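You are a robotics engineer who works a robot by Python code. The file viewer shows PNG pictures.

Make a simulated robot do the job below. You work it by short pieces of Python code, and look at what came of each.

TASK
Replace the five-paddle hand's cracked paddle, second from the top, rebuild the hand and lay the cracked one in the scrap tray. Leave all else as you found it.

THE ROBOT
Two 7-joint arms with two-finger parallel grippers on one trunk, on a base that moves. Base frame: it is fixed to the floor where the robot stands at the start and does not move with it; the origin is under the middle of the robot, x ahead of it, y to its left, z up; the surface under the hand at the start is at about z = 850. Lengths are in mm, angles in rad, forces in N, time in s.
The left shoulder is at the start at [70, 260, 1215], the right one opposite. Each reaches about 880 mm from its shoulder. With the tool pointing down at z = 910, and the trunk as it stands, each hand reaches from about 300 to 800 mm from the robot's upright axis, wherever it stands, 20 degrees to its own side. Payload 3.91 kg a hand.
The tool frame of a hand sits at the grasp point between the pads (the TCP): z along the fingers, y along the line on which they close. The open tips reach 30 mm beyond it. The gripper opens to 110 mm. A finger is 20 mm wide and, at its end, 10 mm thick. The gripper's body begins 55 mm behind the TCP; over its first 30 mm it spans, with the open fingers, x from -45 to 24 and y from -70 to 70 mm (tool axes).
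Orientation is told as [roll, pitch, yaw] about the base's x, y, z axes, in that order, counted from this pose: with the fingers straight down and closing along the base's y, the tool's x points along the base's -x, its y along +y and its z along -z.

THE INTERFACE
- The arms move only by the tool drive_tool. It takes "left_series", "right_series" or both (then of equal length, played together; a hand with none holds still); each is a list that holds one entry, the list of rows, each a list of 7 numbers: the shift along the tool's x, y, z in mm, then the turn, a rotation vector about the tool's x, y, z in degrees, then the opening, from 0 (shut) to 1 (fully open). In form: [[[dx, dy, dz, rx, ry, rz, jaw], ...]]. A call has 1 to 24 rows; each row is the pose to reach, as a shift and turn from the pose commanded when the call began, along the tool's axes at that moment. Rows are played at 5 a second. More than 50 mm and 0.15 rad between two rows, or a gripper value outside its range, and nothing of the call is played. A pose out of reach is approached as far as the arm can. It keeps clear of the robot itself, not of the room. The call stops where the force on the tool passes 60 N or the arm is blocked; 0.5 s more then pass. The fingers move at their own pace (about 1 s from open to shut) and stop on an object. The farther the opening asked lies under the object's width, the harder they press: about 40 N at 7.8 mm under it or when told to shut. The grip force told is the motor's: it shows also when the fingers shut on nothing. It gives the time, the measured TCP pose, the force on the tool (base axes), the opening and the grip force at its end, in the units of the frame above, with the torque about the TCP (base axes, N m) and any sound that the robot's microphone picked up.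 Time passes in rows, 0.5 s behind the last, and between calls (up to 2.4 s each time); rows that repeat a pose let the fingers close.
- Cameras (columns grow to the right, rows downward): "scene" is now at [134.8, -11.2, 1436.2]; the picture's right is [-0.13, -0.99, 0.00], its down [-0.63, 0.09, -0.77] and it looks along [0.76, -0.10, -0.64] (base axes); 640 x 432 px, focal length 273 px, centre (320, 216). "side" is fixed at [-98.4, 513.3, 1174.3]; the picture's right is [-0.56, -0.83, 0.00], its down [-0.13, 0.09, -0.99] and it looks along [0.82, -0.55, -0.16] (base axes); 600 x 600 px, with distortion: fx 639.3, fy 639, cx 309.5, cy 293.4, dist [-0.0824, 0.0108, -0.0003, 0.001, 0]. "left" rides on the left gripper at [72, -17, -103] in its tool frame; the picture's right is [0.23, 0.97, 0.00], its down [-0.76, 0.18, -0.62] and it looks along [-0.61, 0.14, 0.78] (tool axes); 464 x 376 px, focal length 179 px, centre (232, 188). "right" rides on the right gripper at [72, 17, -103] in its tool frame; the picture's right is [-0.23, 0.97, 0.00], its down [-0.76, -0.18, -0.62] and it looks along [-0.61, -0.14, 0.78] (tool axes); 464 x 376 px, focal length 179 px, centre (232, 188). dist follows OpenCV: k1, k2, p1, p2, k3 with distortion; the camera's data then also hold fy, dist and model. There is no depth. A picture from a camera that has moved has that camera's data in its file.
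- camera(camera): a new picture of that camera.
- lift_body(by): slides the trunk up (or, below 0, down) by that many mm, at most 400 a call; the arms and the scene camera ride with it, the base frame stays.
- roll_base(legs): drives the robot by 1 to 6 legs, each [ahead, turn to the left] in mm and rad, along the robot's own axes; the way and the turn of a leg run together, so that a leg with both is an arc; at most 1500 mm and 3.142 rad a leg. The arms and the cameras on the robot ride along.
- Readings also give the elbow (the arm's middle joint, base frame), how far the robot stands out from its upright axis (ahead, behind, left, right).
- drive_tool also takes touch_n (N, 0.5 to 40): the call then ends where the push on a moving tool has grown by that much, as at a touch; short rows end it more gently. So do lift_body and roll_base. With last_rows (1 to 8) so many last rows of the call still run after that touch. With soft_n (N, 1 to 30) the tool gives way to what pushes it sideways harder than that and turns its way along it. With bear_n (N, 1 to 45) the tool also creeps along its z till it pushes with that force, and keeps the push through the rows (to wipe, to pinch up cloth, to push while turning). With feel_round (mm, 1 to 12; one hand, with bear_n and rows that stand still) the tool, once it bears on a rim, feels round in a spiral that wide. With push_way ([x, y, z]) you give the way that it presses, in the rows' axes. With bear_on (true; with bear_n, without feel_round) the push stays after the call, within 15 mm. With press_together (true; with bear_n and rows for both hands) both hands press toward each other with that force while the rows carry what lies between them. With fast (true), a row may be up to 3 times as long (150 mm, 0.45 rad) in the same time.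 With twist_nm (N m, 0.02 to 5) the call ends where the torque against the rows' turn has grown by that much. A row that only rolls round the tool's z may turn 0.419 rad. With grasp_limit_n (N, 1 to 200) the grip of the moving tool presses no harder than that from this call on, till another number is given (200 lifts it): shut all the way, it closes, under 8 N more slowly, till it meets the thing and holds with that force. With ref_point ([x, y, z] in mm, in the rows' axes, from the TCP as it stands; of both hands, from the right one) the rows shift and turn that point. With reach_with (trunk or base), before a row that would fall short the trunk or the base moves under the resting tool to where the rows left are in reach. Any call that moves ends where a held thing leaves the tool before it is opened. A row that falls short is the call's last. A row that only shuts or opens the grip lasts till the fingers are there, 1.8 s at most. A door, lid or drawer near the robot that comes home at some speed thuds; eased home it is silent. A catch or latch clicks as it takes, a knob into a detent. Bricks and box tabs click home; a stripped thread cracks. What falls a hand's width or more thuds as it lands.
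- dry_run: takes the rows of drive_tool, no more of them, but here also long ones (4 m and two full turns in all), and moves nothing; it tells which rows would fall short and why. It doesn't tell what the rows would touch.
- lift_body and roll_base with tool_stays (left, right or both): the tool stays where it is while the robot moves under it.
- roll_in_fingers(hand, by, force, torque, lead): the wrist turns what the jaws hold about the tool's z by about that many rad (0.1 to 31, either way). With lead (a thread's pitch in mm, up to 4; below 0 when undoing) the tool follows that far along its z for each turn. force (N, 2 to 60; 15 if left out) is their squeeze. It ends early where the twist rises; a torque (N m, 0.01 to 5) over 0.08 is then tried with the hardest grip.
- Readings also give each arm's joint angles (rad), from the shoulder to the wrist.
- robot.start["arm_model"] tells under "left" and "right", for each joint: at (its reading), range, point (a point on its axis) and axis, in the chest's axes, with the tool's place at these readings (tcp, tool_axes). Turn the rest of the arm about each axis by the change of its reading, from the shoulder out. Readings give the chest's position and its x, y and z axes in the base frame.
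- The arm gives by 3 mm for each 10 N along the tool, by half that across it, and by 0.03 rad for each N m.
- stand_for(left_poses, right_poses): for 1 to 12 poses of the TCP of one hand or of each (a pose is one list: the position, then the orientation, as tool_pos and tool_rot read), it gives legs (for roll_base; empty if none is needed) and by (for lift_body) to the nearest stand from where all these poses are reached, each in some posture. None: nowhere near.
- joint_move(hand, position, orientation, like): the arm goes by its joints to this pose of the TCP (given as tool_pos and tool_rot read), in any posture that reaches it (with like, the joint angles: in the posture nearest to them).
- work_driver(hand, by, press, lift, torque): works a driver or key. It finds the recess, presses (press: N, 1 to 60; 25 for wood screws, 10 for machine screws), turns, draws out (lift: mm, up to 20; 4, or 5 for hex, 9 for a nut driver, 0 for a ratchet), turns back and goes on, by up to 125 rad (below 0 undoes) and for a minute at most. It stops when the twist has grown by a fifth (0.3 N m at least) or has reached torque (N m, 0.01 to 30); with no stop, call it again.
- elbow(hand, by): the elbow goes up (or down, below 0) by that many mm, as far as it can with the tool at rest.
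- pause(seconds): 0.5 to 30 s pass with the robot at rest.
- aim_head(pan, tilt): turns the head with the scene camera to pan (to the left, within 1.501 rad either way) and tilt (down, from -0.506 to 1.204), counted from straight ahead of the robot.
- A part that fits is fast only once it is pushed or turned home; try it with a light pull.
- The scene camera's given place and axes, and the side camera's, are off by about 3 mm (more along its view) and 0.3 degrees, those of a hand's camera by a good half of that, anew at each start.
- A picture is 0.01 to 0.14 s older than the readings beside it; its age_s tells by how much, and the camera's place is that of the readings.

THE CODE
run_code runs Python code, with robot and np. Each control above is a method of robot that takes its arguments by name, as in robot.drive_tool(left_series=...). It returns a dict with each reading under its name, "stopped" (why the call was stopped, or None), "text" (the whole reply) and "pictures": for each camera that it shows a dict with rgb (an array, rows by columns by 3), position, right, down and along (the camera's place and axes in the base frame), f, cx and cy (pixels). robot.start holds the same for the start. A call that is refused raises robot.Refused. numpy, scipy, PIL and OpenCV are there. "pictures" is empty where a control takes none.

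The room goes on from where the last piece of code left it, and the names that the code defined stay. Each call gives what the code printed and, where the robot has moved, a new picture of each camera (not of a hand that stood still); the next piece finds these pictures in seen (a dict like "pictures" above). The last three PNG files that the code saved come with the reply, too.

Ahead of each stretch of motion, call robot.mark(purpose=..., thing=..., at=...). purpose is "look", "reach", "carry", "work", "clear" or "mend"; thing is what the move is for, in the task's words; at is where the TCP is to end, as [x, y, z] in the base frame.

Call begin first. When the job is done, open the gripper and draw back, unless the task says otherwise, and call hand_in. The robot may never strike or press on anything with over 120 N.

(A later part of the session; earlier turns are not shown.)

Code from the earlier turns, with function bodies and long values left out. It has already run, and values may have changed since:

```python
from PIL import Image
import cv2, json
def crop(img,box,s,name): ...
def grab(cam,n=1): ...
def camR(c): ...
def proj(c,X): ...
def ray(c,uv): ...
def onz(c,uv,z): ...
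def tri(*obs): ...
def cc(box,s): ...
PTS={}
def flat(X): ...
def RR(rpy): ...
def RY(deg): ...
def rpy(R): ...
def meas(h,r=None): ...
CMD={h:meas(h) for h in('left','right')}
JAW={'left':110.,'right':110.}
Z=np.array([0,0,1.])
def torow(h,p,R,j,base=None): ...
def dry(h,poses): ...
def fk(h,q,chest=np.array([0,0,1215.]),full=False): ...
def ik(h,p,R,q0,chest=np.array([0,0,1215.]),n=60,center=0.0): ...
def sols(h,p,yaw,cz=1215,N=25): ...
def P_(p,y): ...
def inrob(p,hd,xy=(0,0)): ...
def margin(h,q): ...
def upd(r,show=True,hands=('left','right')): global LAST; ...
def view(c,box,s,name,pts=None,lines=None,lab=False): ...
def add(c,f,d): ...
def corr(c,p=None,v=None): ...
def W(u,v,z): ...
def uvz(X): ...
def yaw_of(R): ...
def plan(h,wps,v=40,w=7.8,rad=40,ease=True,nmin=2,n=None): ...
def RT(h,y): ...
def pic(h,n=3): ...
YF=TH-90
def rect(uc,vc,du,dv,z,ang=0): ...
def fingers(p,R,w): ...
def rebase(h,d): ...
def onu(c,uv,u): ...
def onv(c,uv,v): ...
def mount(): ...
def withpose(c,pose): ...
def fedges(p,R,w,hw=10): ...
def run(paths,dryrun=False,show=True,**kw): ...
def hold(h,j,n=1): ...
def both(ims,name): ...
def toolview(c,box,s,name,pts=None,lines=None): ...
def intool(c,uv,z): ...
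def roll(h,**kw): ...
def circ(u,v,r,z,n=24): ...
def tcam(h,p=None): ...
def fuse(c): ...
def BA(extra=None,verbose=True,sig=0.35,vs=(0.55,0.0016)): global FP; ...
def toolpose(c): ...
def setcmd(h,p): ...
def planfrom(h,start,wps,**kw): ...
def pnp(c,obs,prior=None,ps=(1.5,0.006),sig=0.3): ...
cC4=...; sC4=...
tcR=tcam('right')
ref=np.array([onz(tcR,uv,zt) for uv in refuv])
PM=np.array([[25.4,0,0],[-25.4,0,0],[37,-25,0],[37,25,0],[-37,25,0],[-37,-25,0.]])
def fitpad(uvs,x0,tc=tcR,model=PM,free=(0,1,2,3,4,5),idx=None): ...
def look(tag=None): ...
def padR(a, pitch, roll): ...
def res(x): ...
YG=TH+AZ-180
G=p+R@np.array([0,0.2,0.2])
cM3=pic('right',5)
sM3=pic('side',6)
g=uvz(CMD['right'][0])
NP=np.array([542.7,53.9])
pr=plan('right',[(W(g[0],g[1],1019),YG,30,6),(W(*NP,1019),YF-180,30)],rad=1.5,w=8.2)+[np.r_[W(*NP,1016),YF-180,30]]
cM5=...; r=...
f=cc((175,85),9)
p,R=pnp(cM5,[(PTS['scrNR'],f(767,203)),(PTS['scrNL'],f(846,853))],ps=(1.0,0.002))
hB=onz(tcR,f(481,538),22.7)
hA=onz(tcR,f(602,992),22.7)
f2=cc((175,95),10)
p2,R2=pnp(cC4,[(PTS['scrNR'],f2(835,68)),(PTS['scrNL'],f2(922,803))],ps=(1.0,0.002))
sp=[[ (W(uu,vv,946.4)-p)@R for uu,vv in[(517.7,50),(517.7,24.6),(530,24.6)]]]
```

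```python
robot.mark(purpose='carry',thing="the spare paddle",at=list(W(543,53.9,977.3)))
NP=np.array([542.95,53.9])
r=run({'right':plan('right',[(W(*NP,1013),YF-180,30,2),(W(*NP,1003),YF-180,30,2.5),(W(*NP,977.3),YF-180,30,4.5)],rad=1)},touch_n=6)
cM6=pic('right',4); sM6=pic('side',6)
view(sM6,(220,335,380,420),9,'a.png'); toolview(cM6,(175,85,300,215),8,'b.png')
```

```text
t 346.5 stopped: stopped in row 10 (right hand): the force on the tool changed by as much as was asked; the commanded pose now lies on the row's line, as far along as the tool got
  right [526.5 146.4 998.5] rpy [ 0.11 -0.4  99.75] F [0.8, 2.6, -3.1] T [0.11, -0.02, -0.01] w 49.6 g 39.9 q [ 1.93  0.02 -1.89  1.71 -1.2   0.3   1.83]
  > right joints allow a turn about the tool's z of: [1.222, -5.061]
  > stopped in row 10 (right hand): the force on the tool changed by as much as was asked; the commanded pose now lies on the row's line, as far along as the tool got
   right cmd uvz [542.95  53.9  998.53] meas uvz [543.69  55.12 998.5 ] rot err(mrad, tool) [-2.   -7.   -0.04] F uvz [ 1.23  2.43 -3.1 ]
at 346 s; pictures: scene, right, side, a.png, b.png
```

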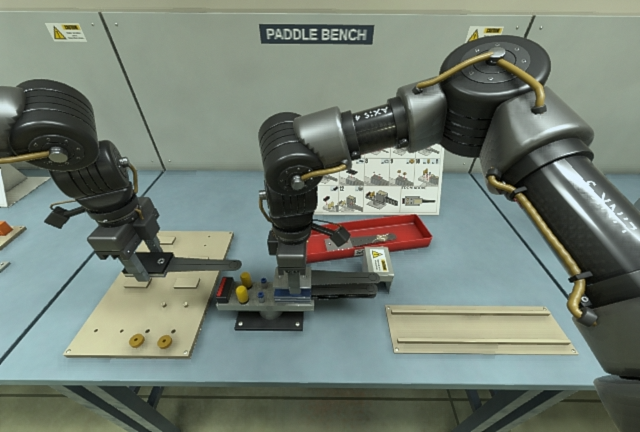

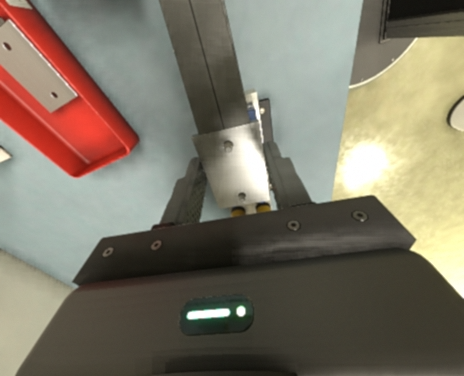

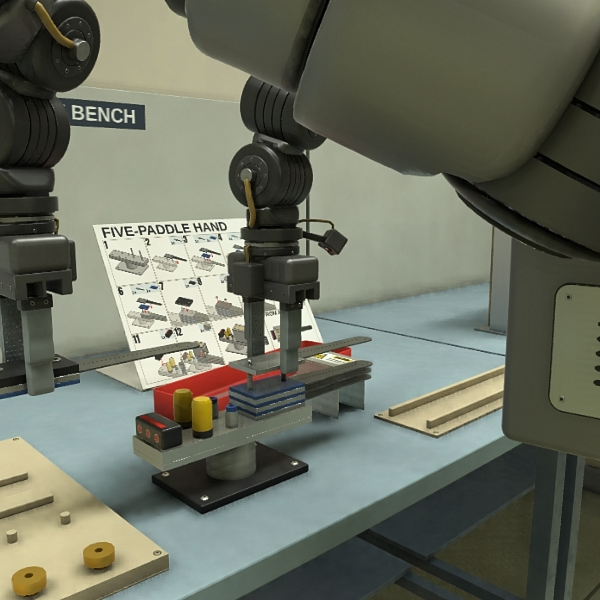

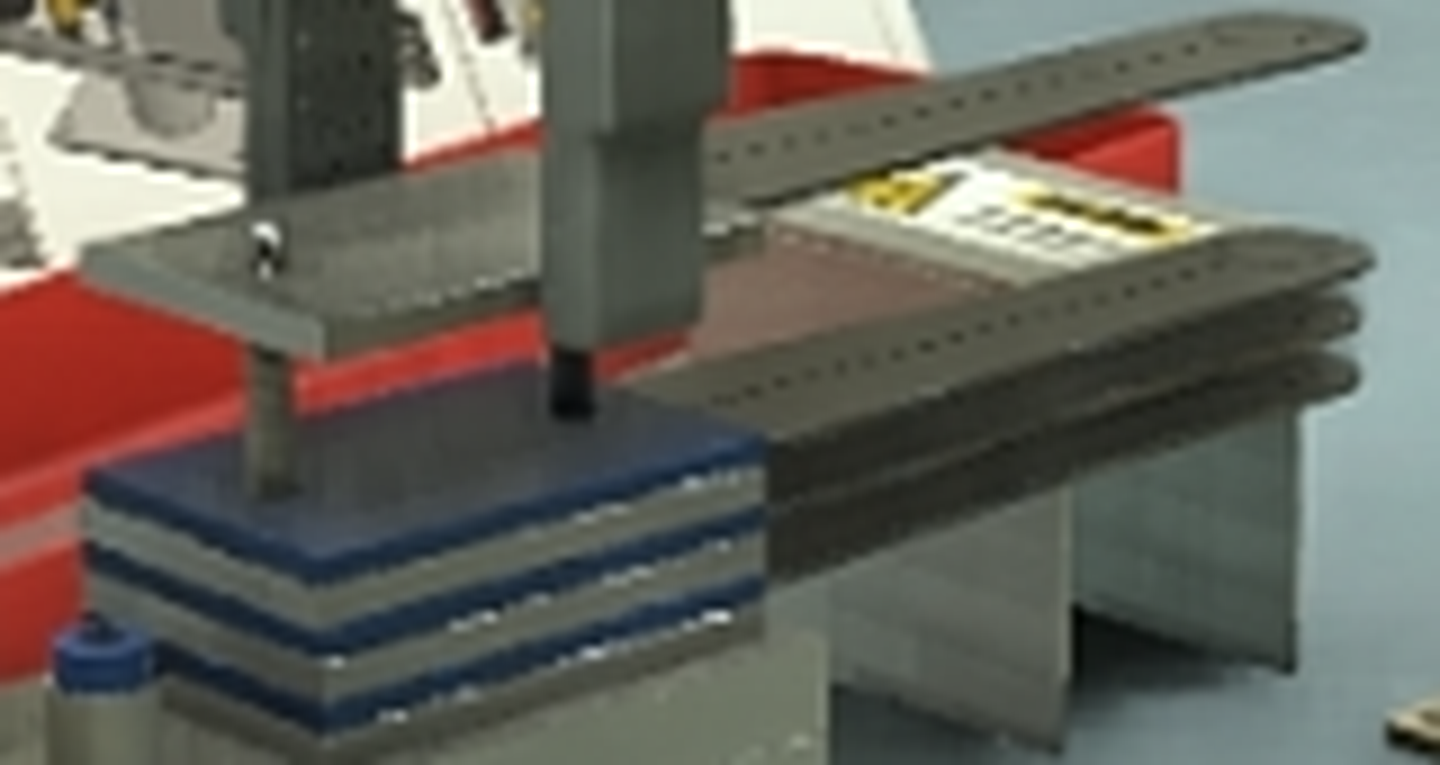

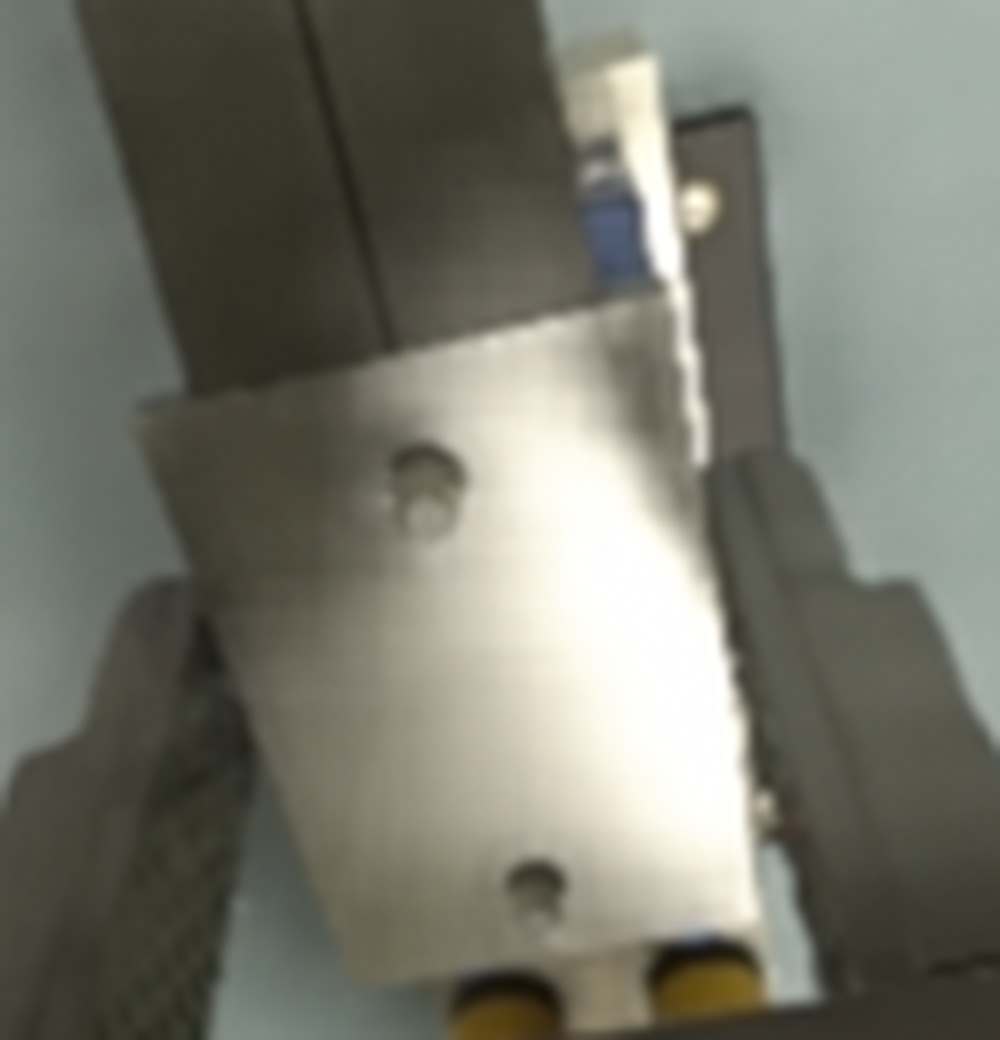

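```python
NP=NP+[0.1,0.5]
r=run({'right':plan('right',[(W(*NP,998.3),YF-180,30,1),(W(*NP,994),YF-180,30,2),(W(*NP,977.3),YF-180,30,4.5)],rad=.3,ease=False)},touch_n=9)
cM6=pic('right',4); sM6=pic('side',6)
view(sM6,(220,335,380,420),9,'a.png'); toolview(cM6,(175,85,300,215),8,'b.png')
```

```text
t 347.8 stopped: stopped in row 4 (right hand): the force on the tool changed by as much as was asked; the commanded pose now lies on the row's line, as far along as the tool got
  right [526.7 146.7 998.3] rpy [ 0.11 -0.4  99.64] F [-0.1, -0.6, -1.4] T [0.0, -0.03, -0.01] w 49.6 g 40.1 q [ 1.92  0.02 -1.89  1.71 -1.2   0.31  1.83]
  > right joints allow a turn about the tool's z of: [1.222, -5.061]
  > stopped in row 4 (right hand): the force on the tool changed by as much as was asked; the commanded pose now lies on the row's line, as far along as the tool got
   right cmd uvz [543.03  54.29 997.69] meas uvz [543.94  55.38 998.3 ] rot err(mrad, tool) [-1.99 -7.    1.96] F uvz [-0.2  -0.57 -1.4 ]
at 348 s; pictures: scene, side, a.png, b.png
```

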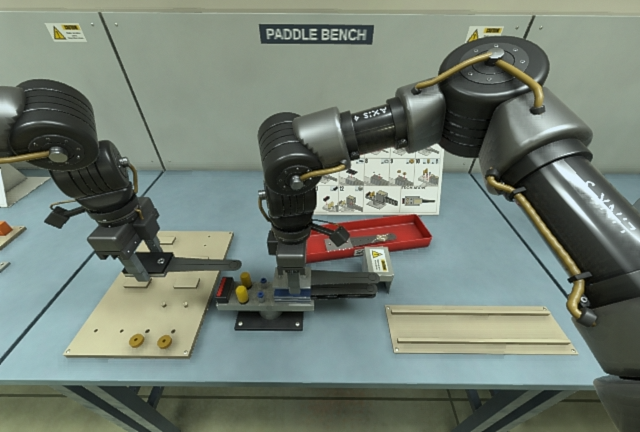

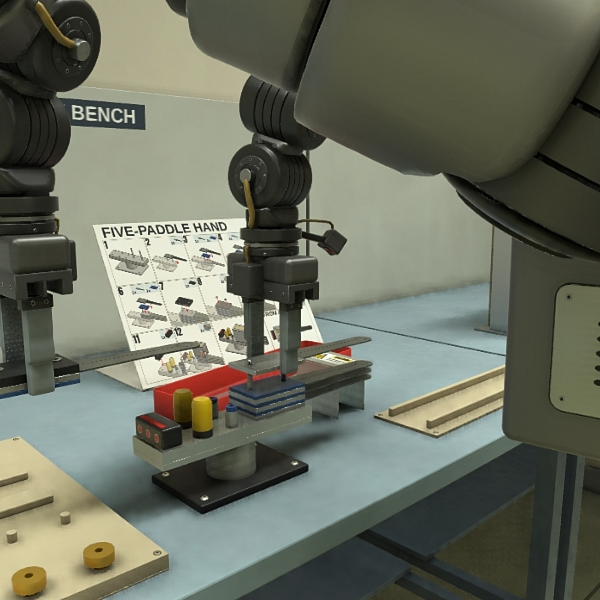

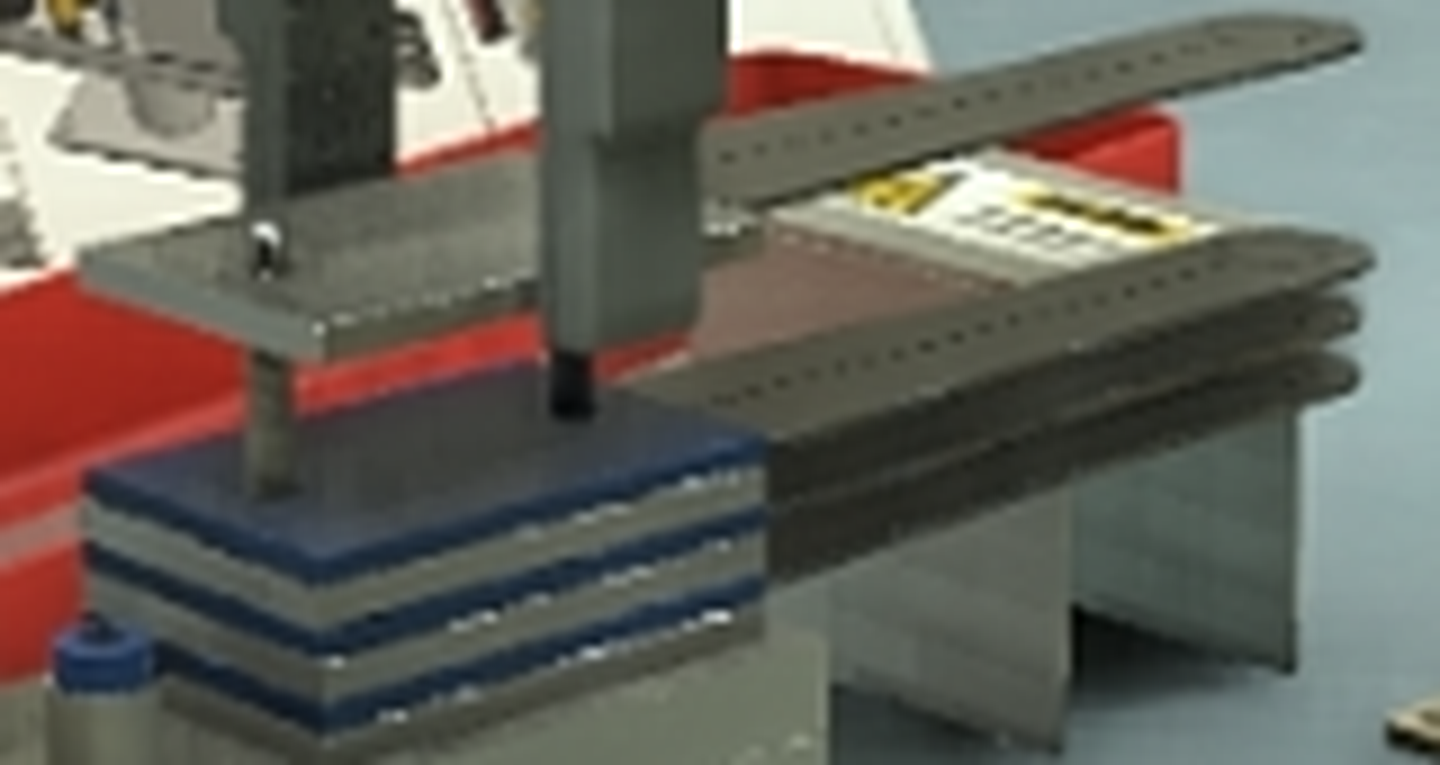

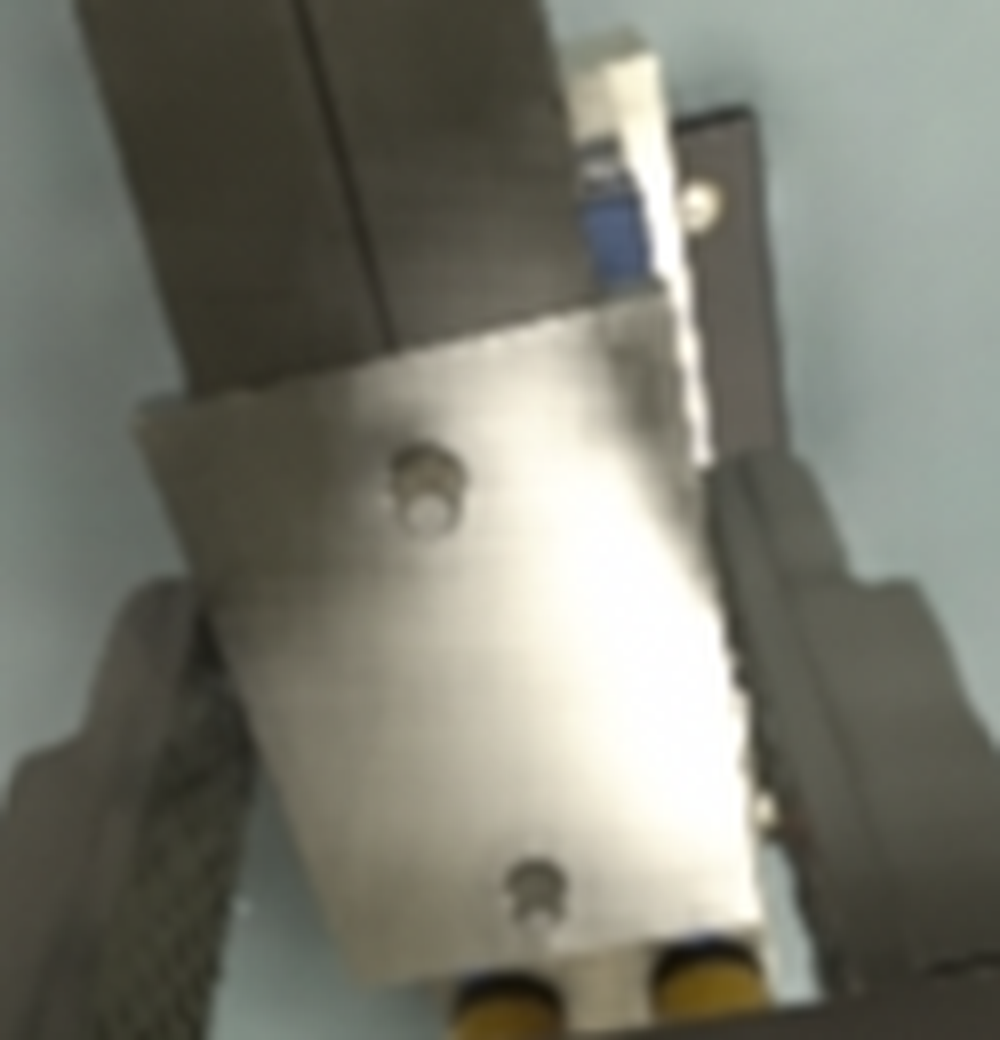

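```python
cM6=pic('right',16); sM6=pic('side',16)
def tcirc(x,y,z,r): return [[x+r*np.cos(a),y+r*np.sin(a),z] for a in np.linspace(0,2*np.pi,25)]
zs=22.7-7.0
a1=toolview(cM6,(218,135,240,157),32,None); a2=toolview(cM6,(231,185,253,207),32,None)
b1=toolview(cM6,(218,135,240,157),32,None,None,[tcirc(*hB[:2],22.7,3.25),tcirc(*hB[:2],zs,2)]); b2=toolview(cM6,(231,185,253,207),32,None,None,[tcirc(*hA[:2],22.7,3.25),tcirc(*hA[:2],zs,2)])
Image.fromarray(np.vstack([np.hstack([a1,a2]),np.hstack([b1,b2])])).save('a.png')
both([view(sC4,(240,350,295,395),14,None),view(sM6,(240,350,295,395),14,None)],'b.png')
```

```text
at 348 s; pictures: a.png, b.png
```

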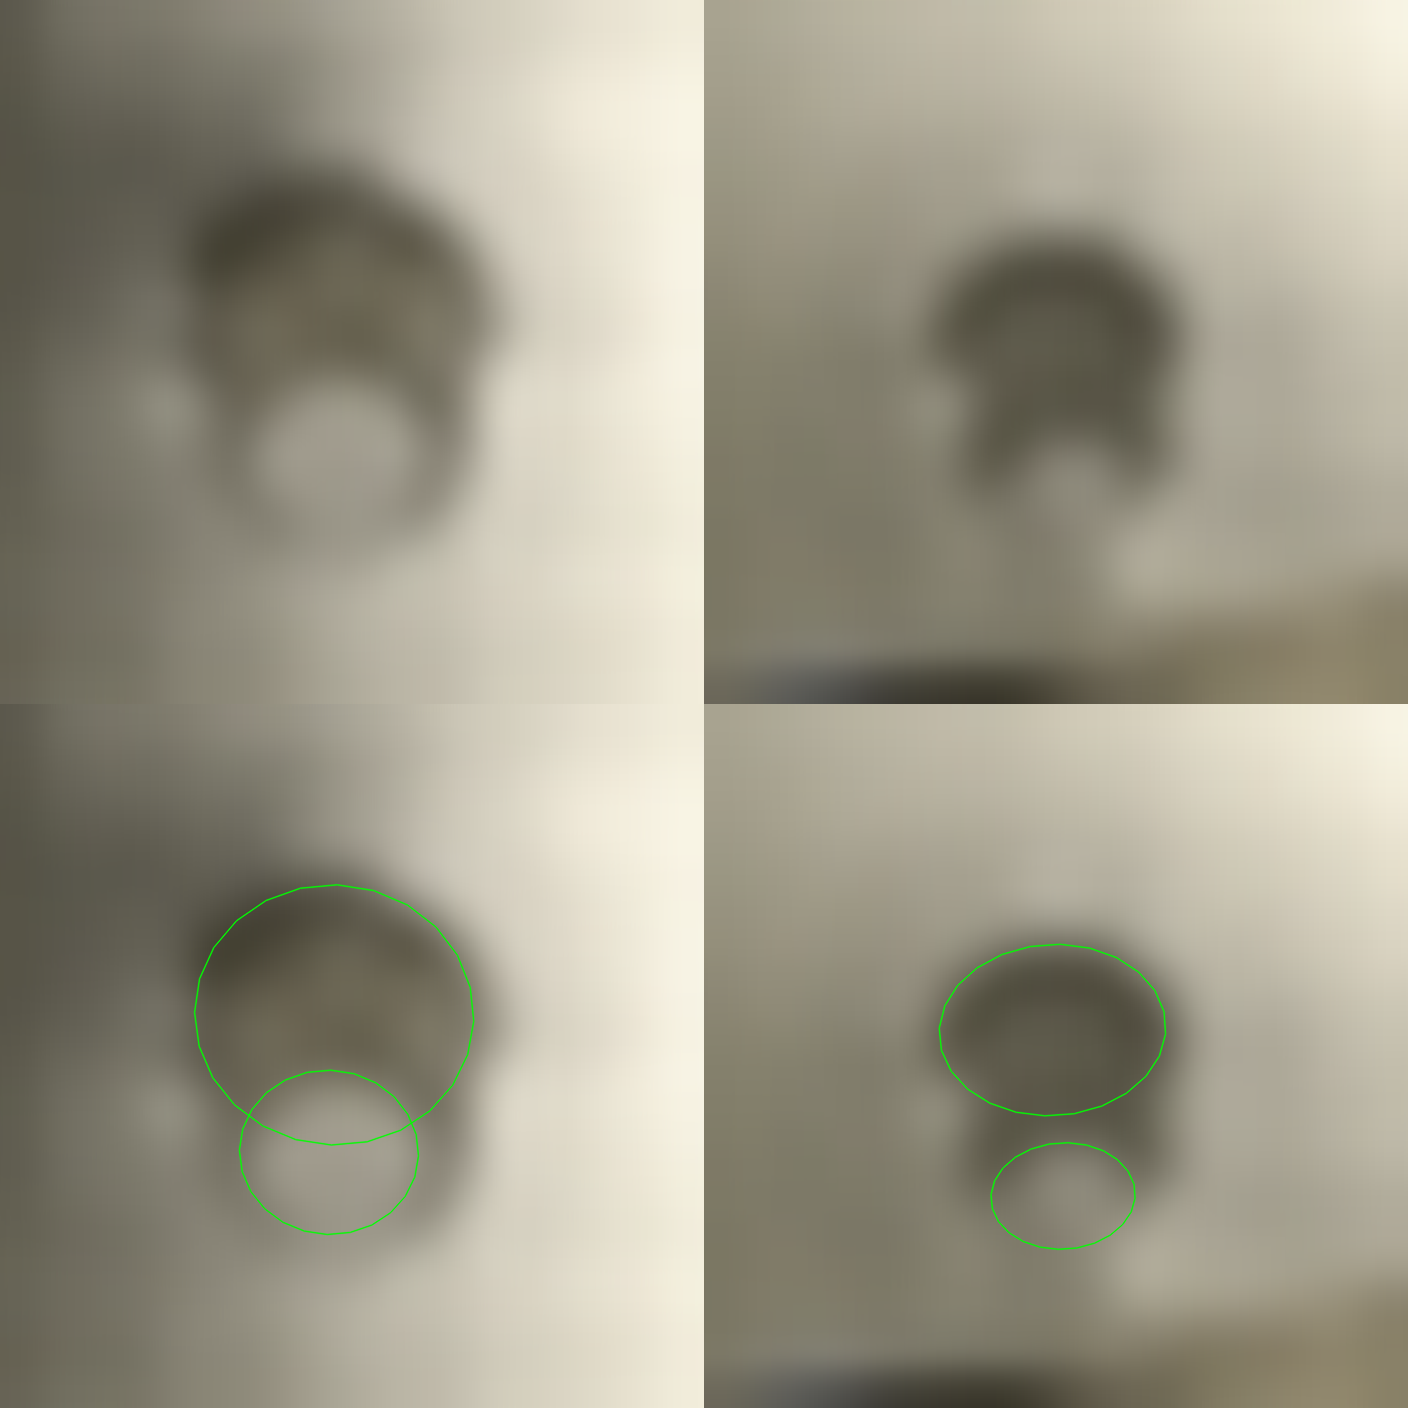

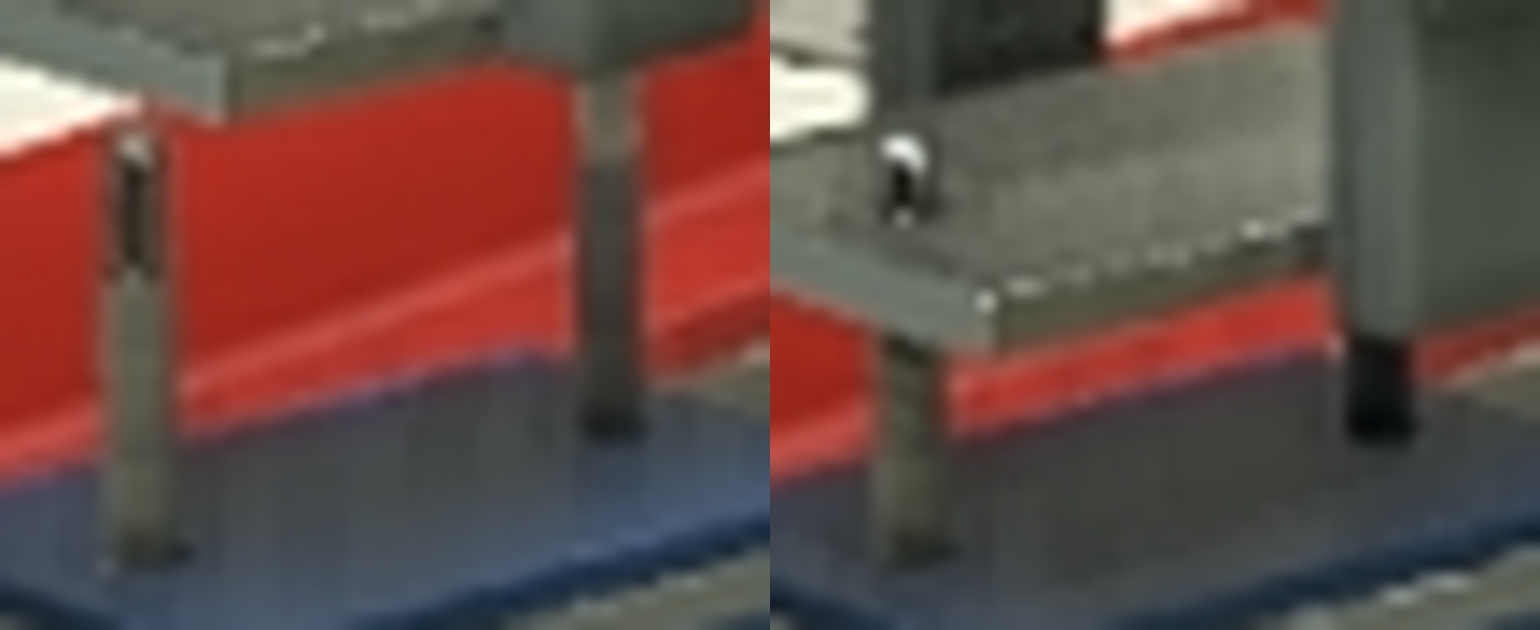

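```python
NP=NP+[-0.15,0.5]
r=run({'right':plan('right',[(W(*NP,998.2),YF-180,30,1),(W(*NP,994),YF-180,30,2),(W(*NP,977.0),YF-180,30,4.5)],rad=.2,ease=False)},touch_n=9)
cM7=pic('right',4); sM7=pic('side',6)
view(sM7,(220,335,380,420),9,'a.png'); toolview(cM7,(175,85,300,215),8,'b.png')
```

```text
t 349.2 stopped: stopped in row 5 (right hand): the force on the tool changed by as much as was asked; the commanded pose now lies on the row's line, as far along as the tool got
  right [525.1 146.  997.3] rpy [ 0.06 -0.52 99.75] F [0.1, 0.5, -1.5] T [0.05, 0.03, 0.01] w 49.6 g 39.9 q [ 1.92  0.02 -1.89  1.71 -1.21  0.3   1.83]
  > right joints allow a turn about the tool's z of: [1.222, -5.061]
  > stopped in row 5 (right hand): the force on the tool changed by as much as was asked; the commanded pose now lies on the row's line, as far along as the tool got
   right cmd uvz [542.9   54.9  997.31] meas uvz [542.24  54.97 997.3 ] rot err(mrad, tool) [-1.   -9.   -0.04] F uvz [ 0.18  0.48 -1.5 ]
at 349 s; pictures: scene, side, a.png, b.png
```

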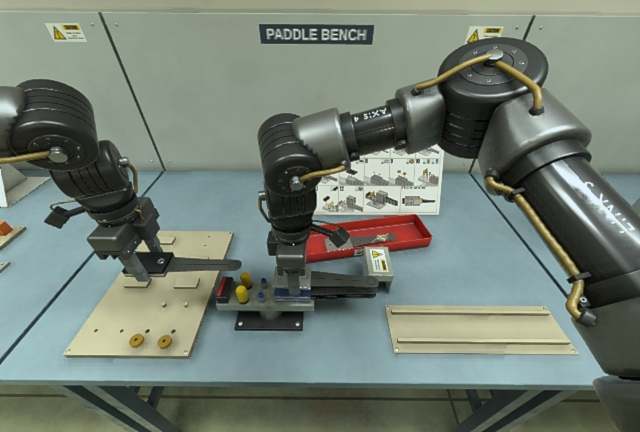

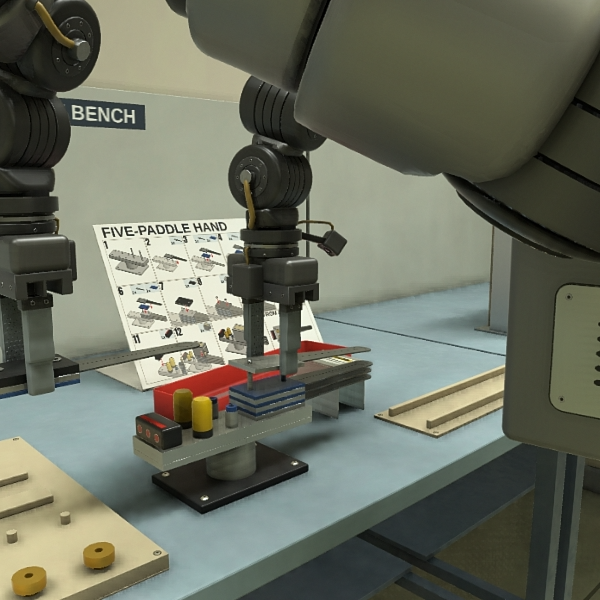

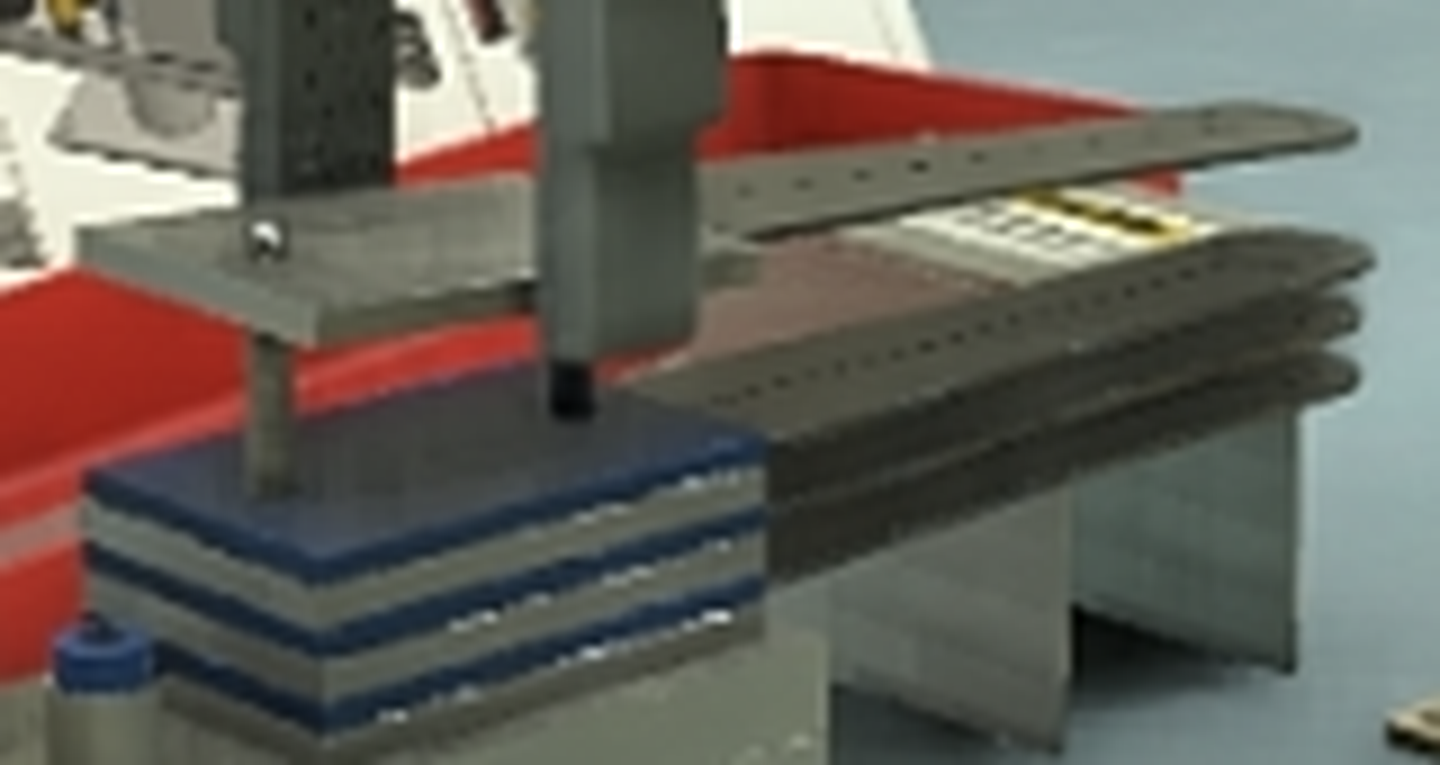

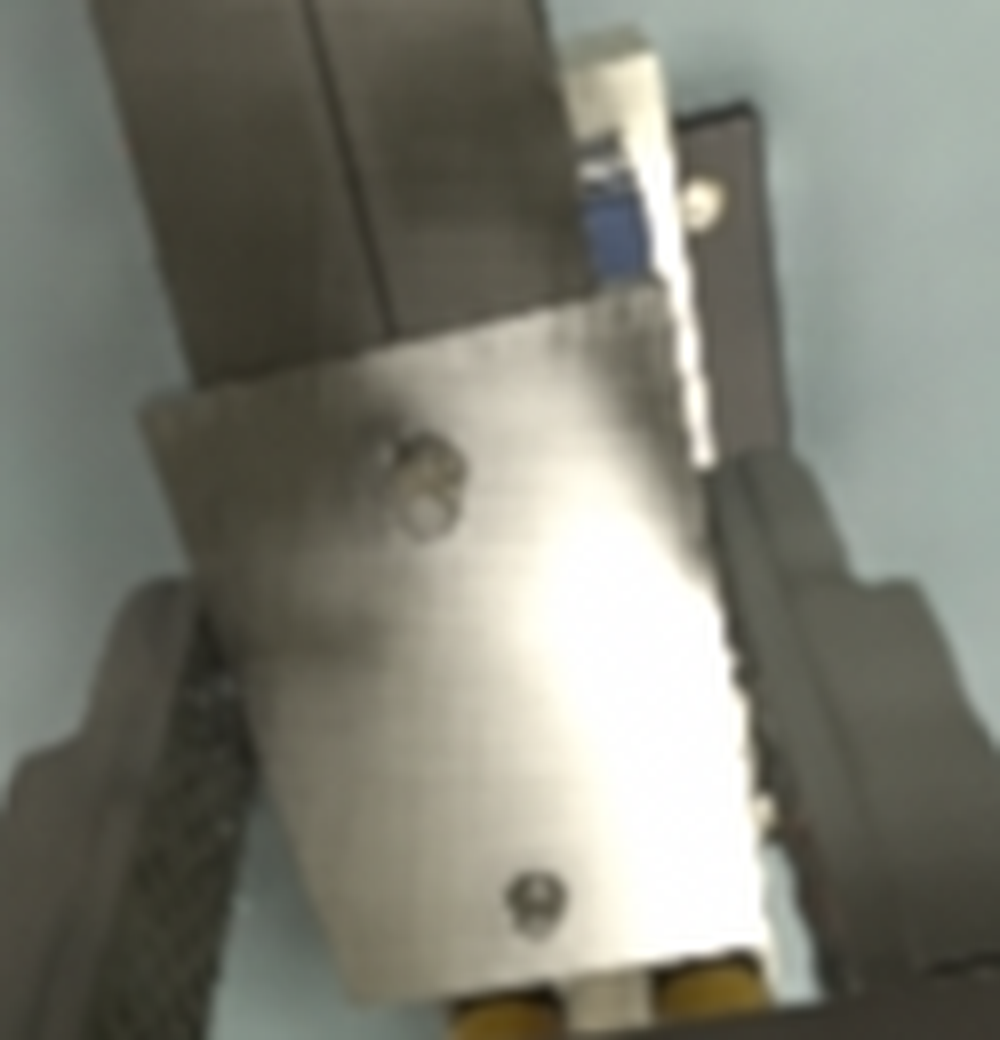

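```python
def runposes(h,poses,show=True,**kw):
    r=robot.drive_tool(**{h+'_series':[[torow(h,p,R,j) for p,R,j in poses]]},**kw); m=meas(h,r); JAW[h]=poses[-1][2]
    if r['stopped'] or 'bear_n' in kw or 'soft_n' in kw:
        d=poses[-1][1][:,2]; CMD[h]=(poses[-1][0]+d*((m[0]-poses[-1][0])@d),poses[-1][1])
    else: CMD[h]=(np.array(poses[-1][0]),poses[-1][1])
    upd(r,show,[h]); print('  ',h,'cmd uvz',uvz(CMD[h][0]),'meas uvz',uvz(m[0]),'F uvz',uvz(r[h+'_wrist_force']),'mean',uvz(r[h+'_mean force']) if h+'_mean force' in r else None,'T uvz',uvz(r[h+'_ft_torque'])); return r
def about(pose,c,rv):
    p,R=pose; Q=cv2.Rodrigues(np.radians(np.array(rv,float)))[0]; c=np.array(c,float); return p+R@(c-Q@c),R@Q
robot.mark(purpose='mend',thing="the spare paddle",at=list(W(543,55,977.3)))
ps=[about(CMD['right'],[-18,0,24],[0,a,0])+(30,) for a in(0.8,1.9,3.0,3.0,3.0)]
r=runposes('right',ps)
cM8=pic('right',4); sM8=pic('side',6)
view(sM8,(220,335,380,420),9,'a.png'); toolview(cM8,(175,85,300,215),8,'b.png')
```

```text
t 350.3 stopped: None
  right [524.8 147.  998.5] rpy [ 0.    2.75 99.75] F [-0.3, 0.5, -1.9] T [0.02, -0.02, 0.01] w 49.4 g 40.0 q [ 1.95 -0.03 -1.93  1.67 -1.21  0.35  1.83]
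  > right joints allow a turn about the tool's z of: [1.222, -5.061]
   right cmd uvz [542.9   56.18 998.22] meas uvz [542.11  56.   998.5 ] F uvz [-0.21  0.54 -1.9 ] mean [ 0.04 -0.18 -1.99] T uvz [ 0.02 -0.02  0.01]
at 350 s; pictures: scene, right, side, a.png, b.png
```

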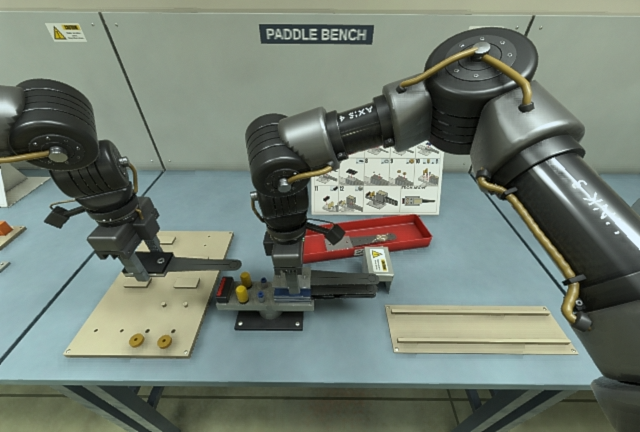

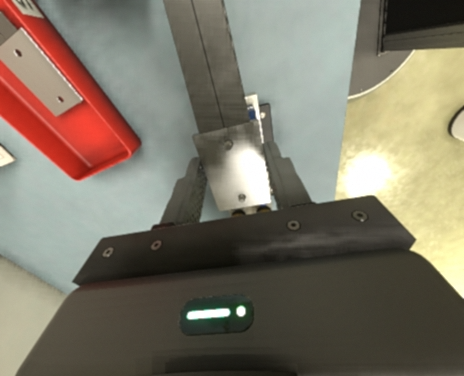

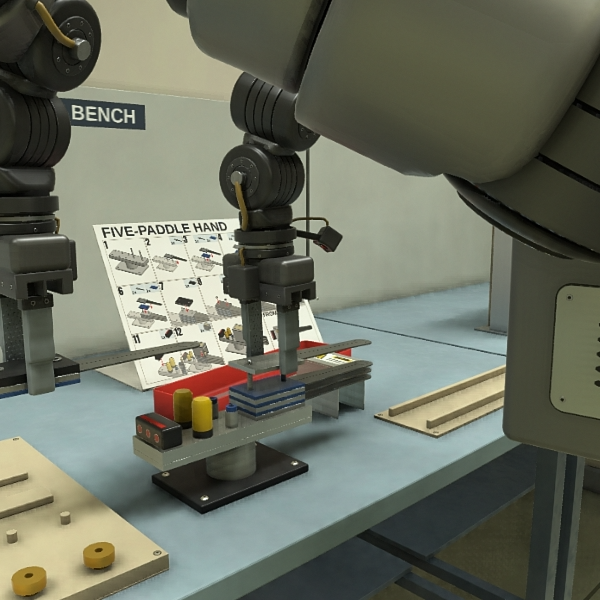

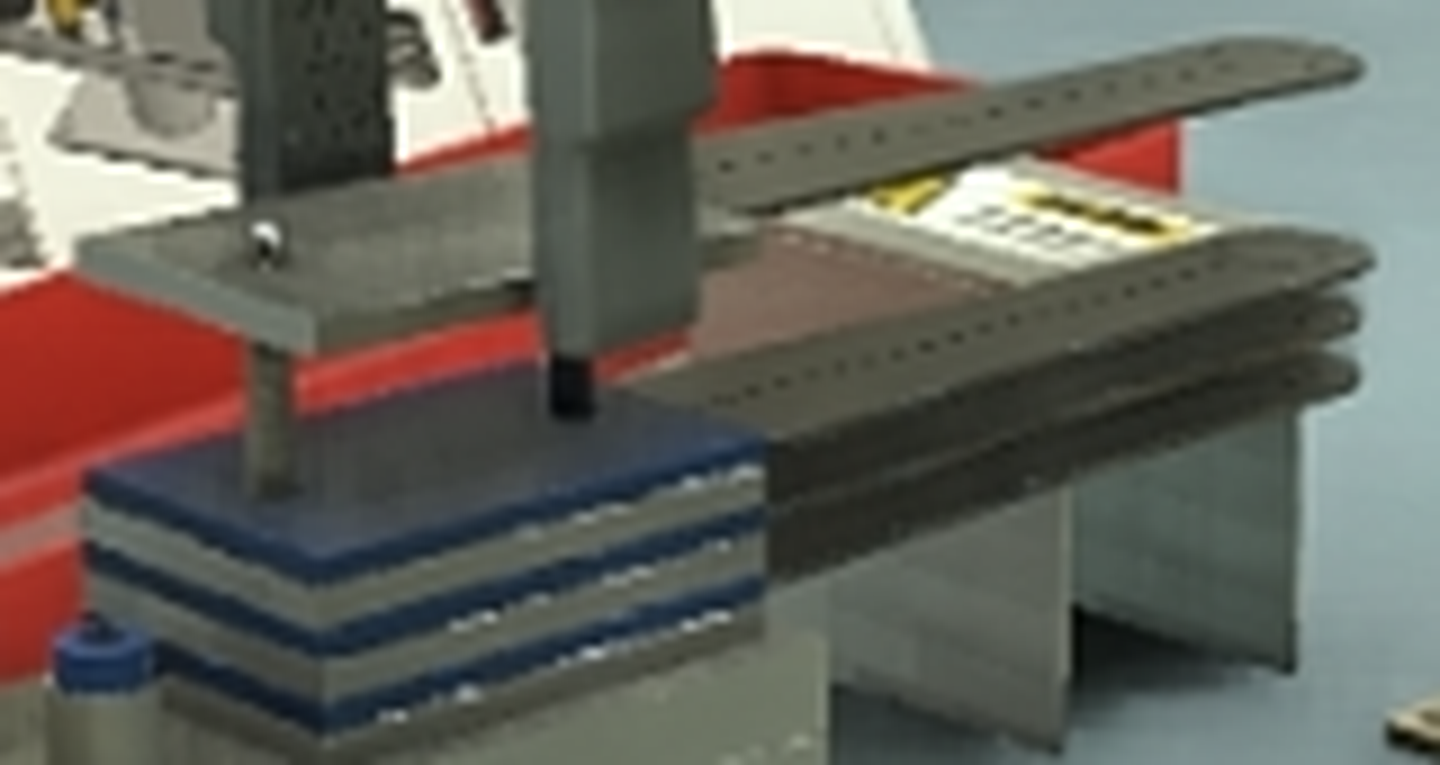

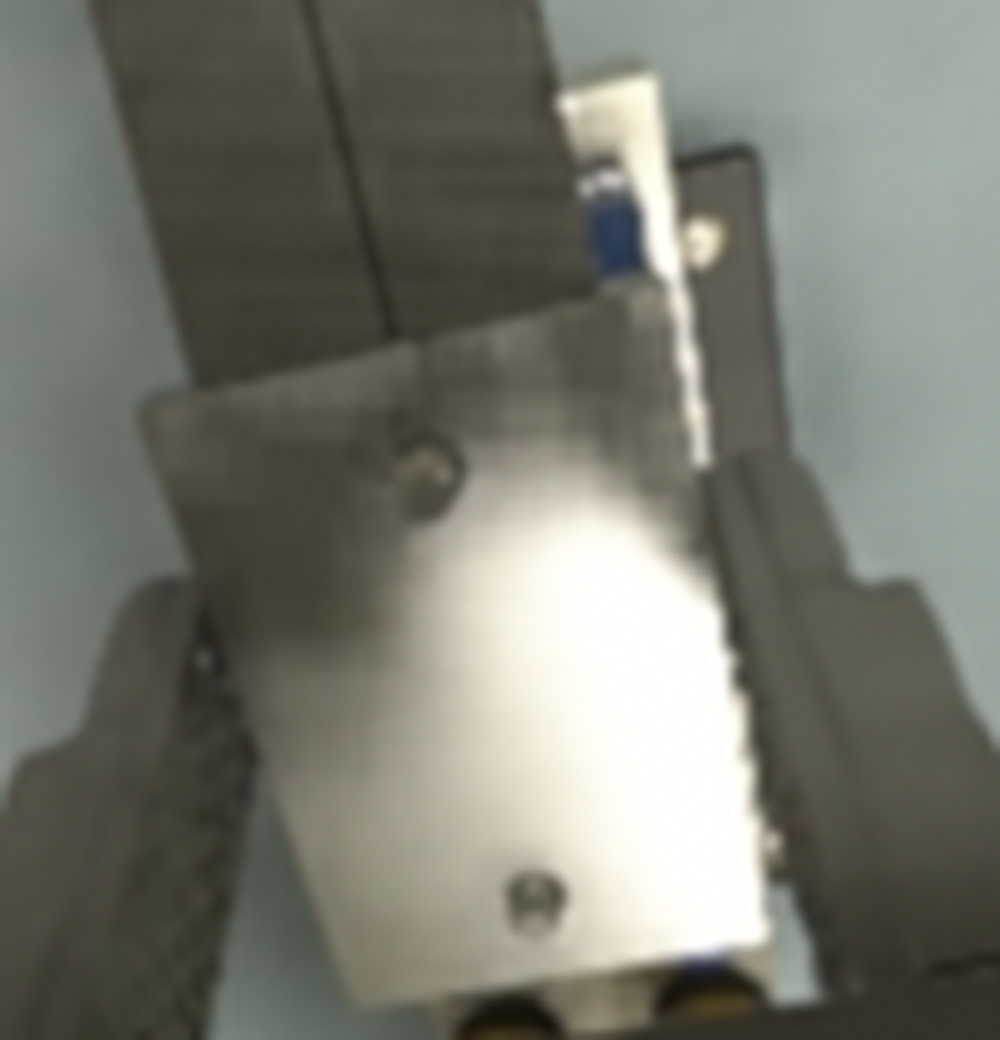

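```python
p,R=CMD['right']; ps=[]
for i in range(12):
    a=-np.pi/2+i*2*np.pi/7; rr=0.55 if i<10 else 0.0
    ps.append((p+W(rr*np.cos(a),-0.35+rr*np.sin(a),0),R,30))
r=runposes('right',ps,bear_n=2.5,push_way=[float(x) for x in R.T@(-Z)])
cM9=pic('right',4); sM9=pic('side',6)
view(sM9,(220,335,380,420),9,'a.png'); toolview(cM9,(175,85,300,215),8,'b.png')
```

```text
t 352.9 stopped: None
  right [524.9 148.2 989.1] rpy [ 0.    2.75 99.75] F [0.5, -0.3, -1.2] T [0.05, -0.01, 0.0] w 49.4 g 39.9 q [ 1.93 -0.03 -1.94  1.67 -1.21  0.34  1.83]
  > right joints allow a turn about the tool's z of: [1.222, -5.061]
   right cmd uvz [542.9   55.36 989.19] meas uvz [542.42  57.17 989.1 ] F uvz [ 0.44 -0.38 -1.2 ] mean None T uvz [ 0.05 -0.02  0.  ]
at 353 s; pictures: scene, right, side, a.png, b.png
```

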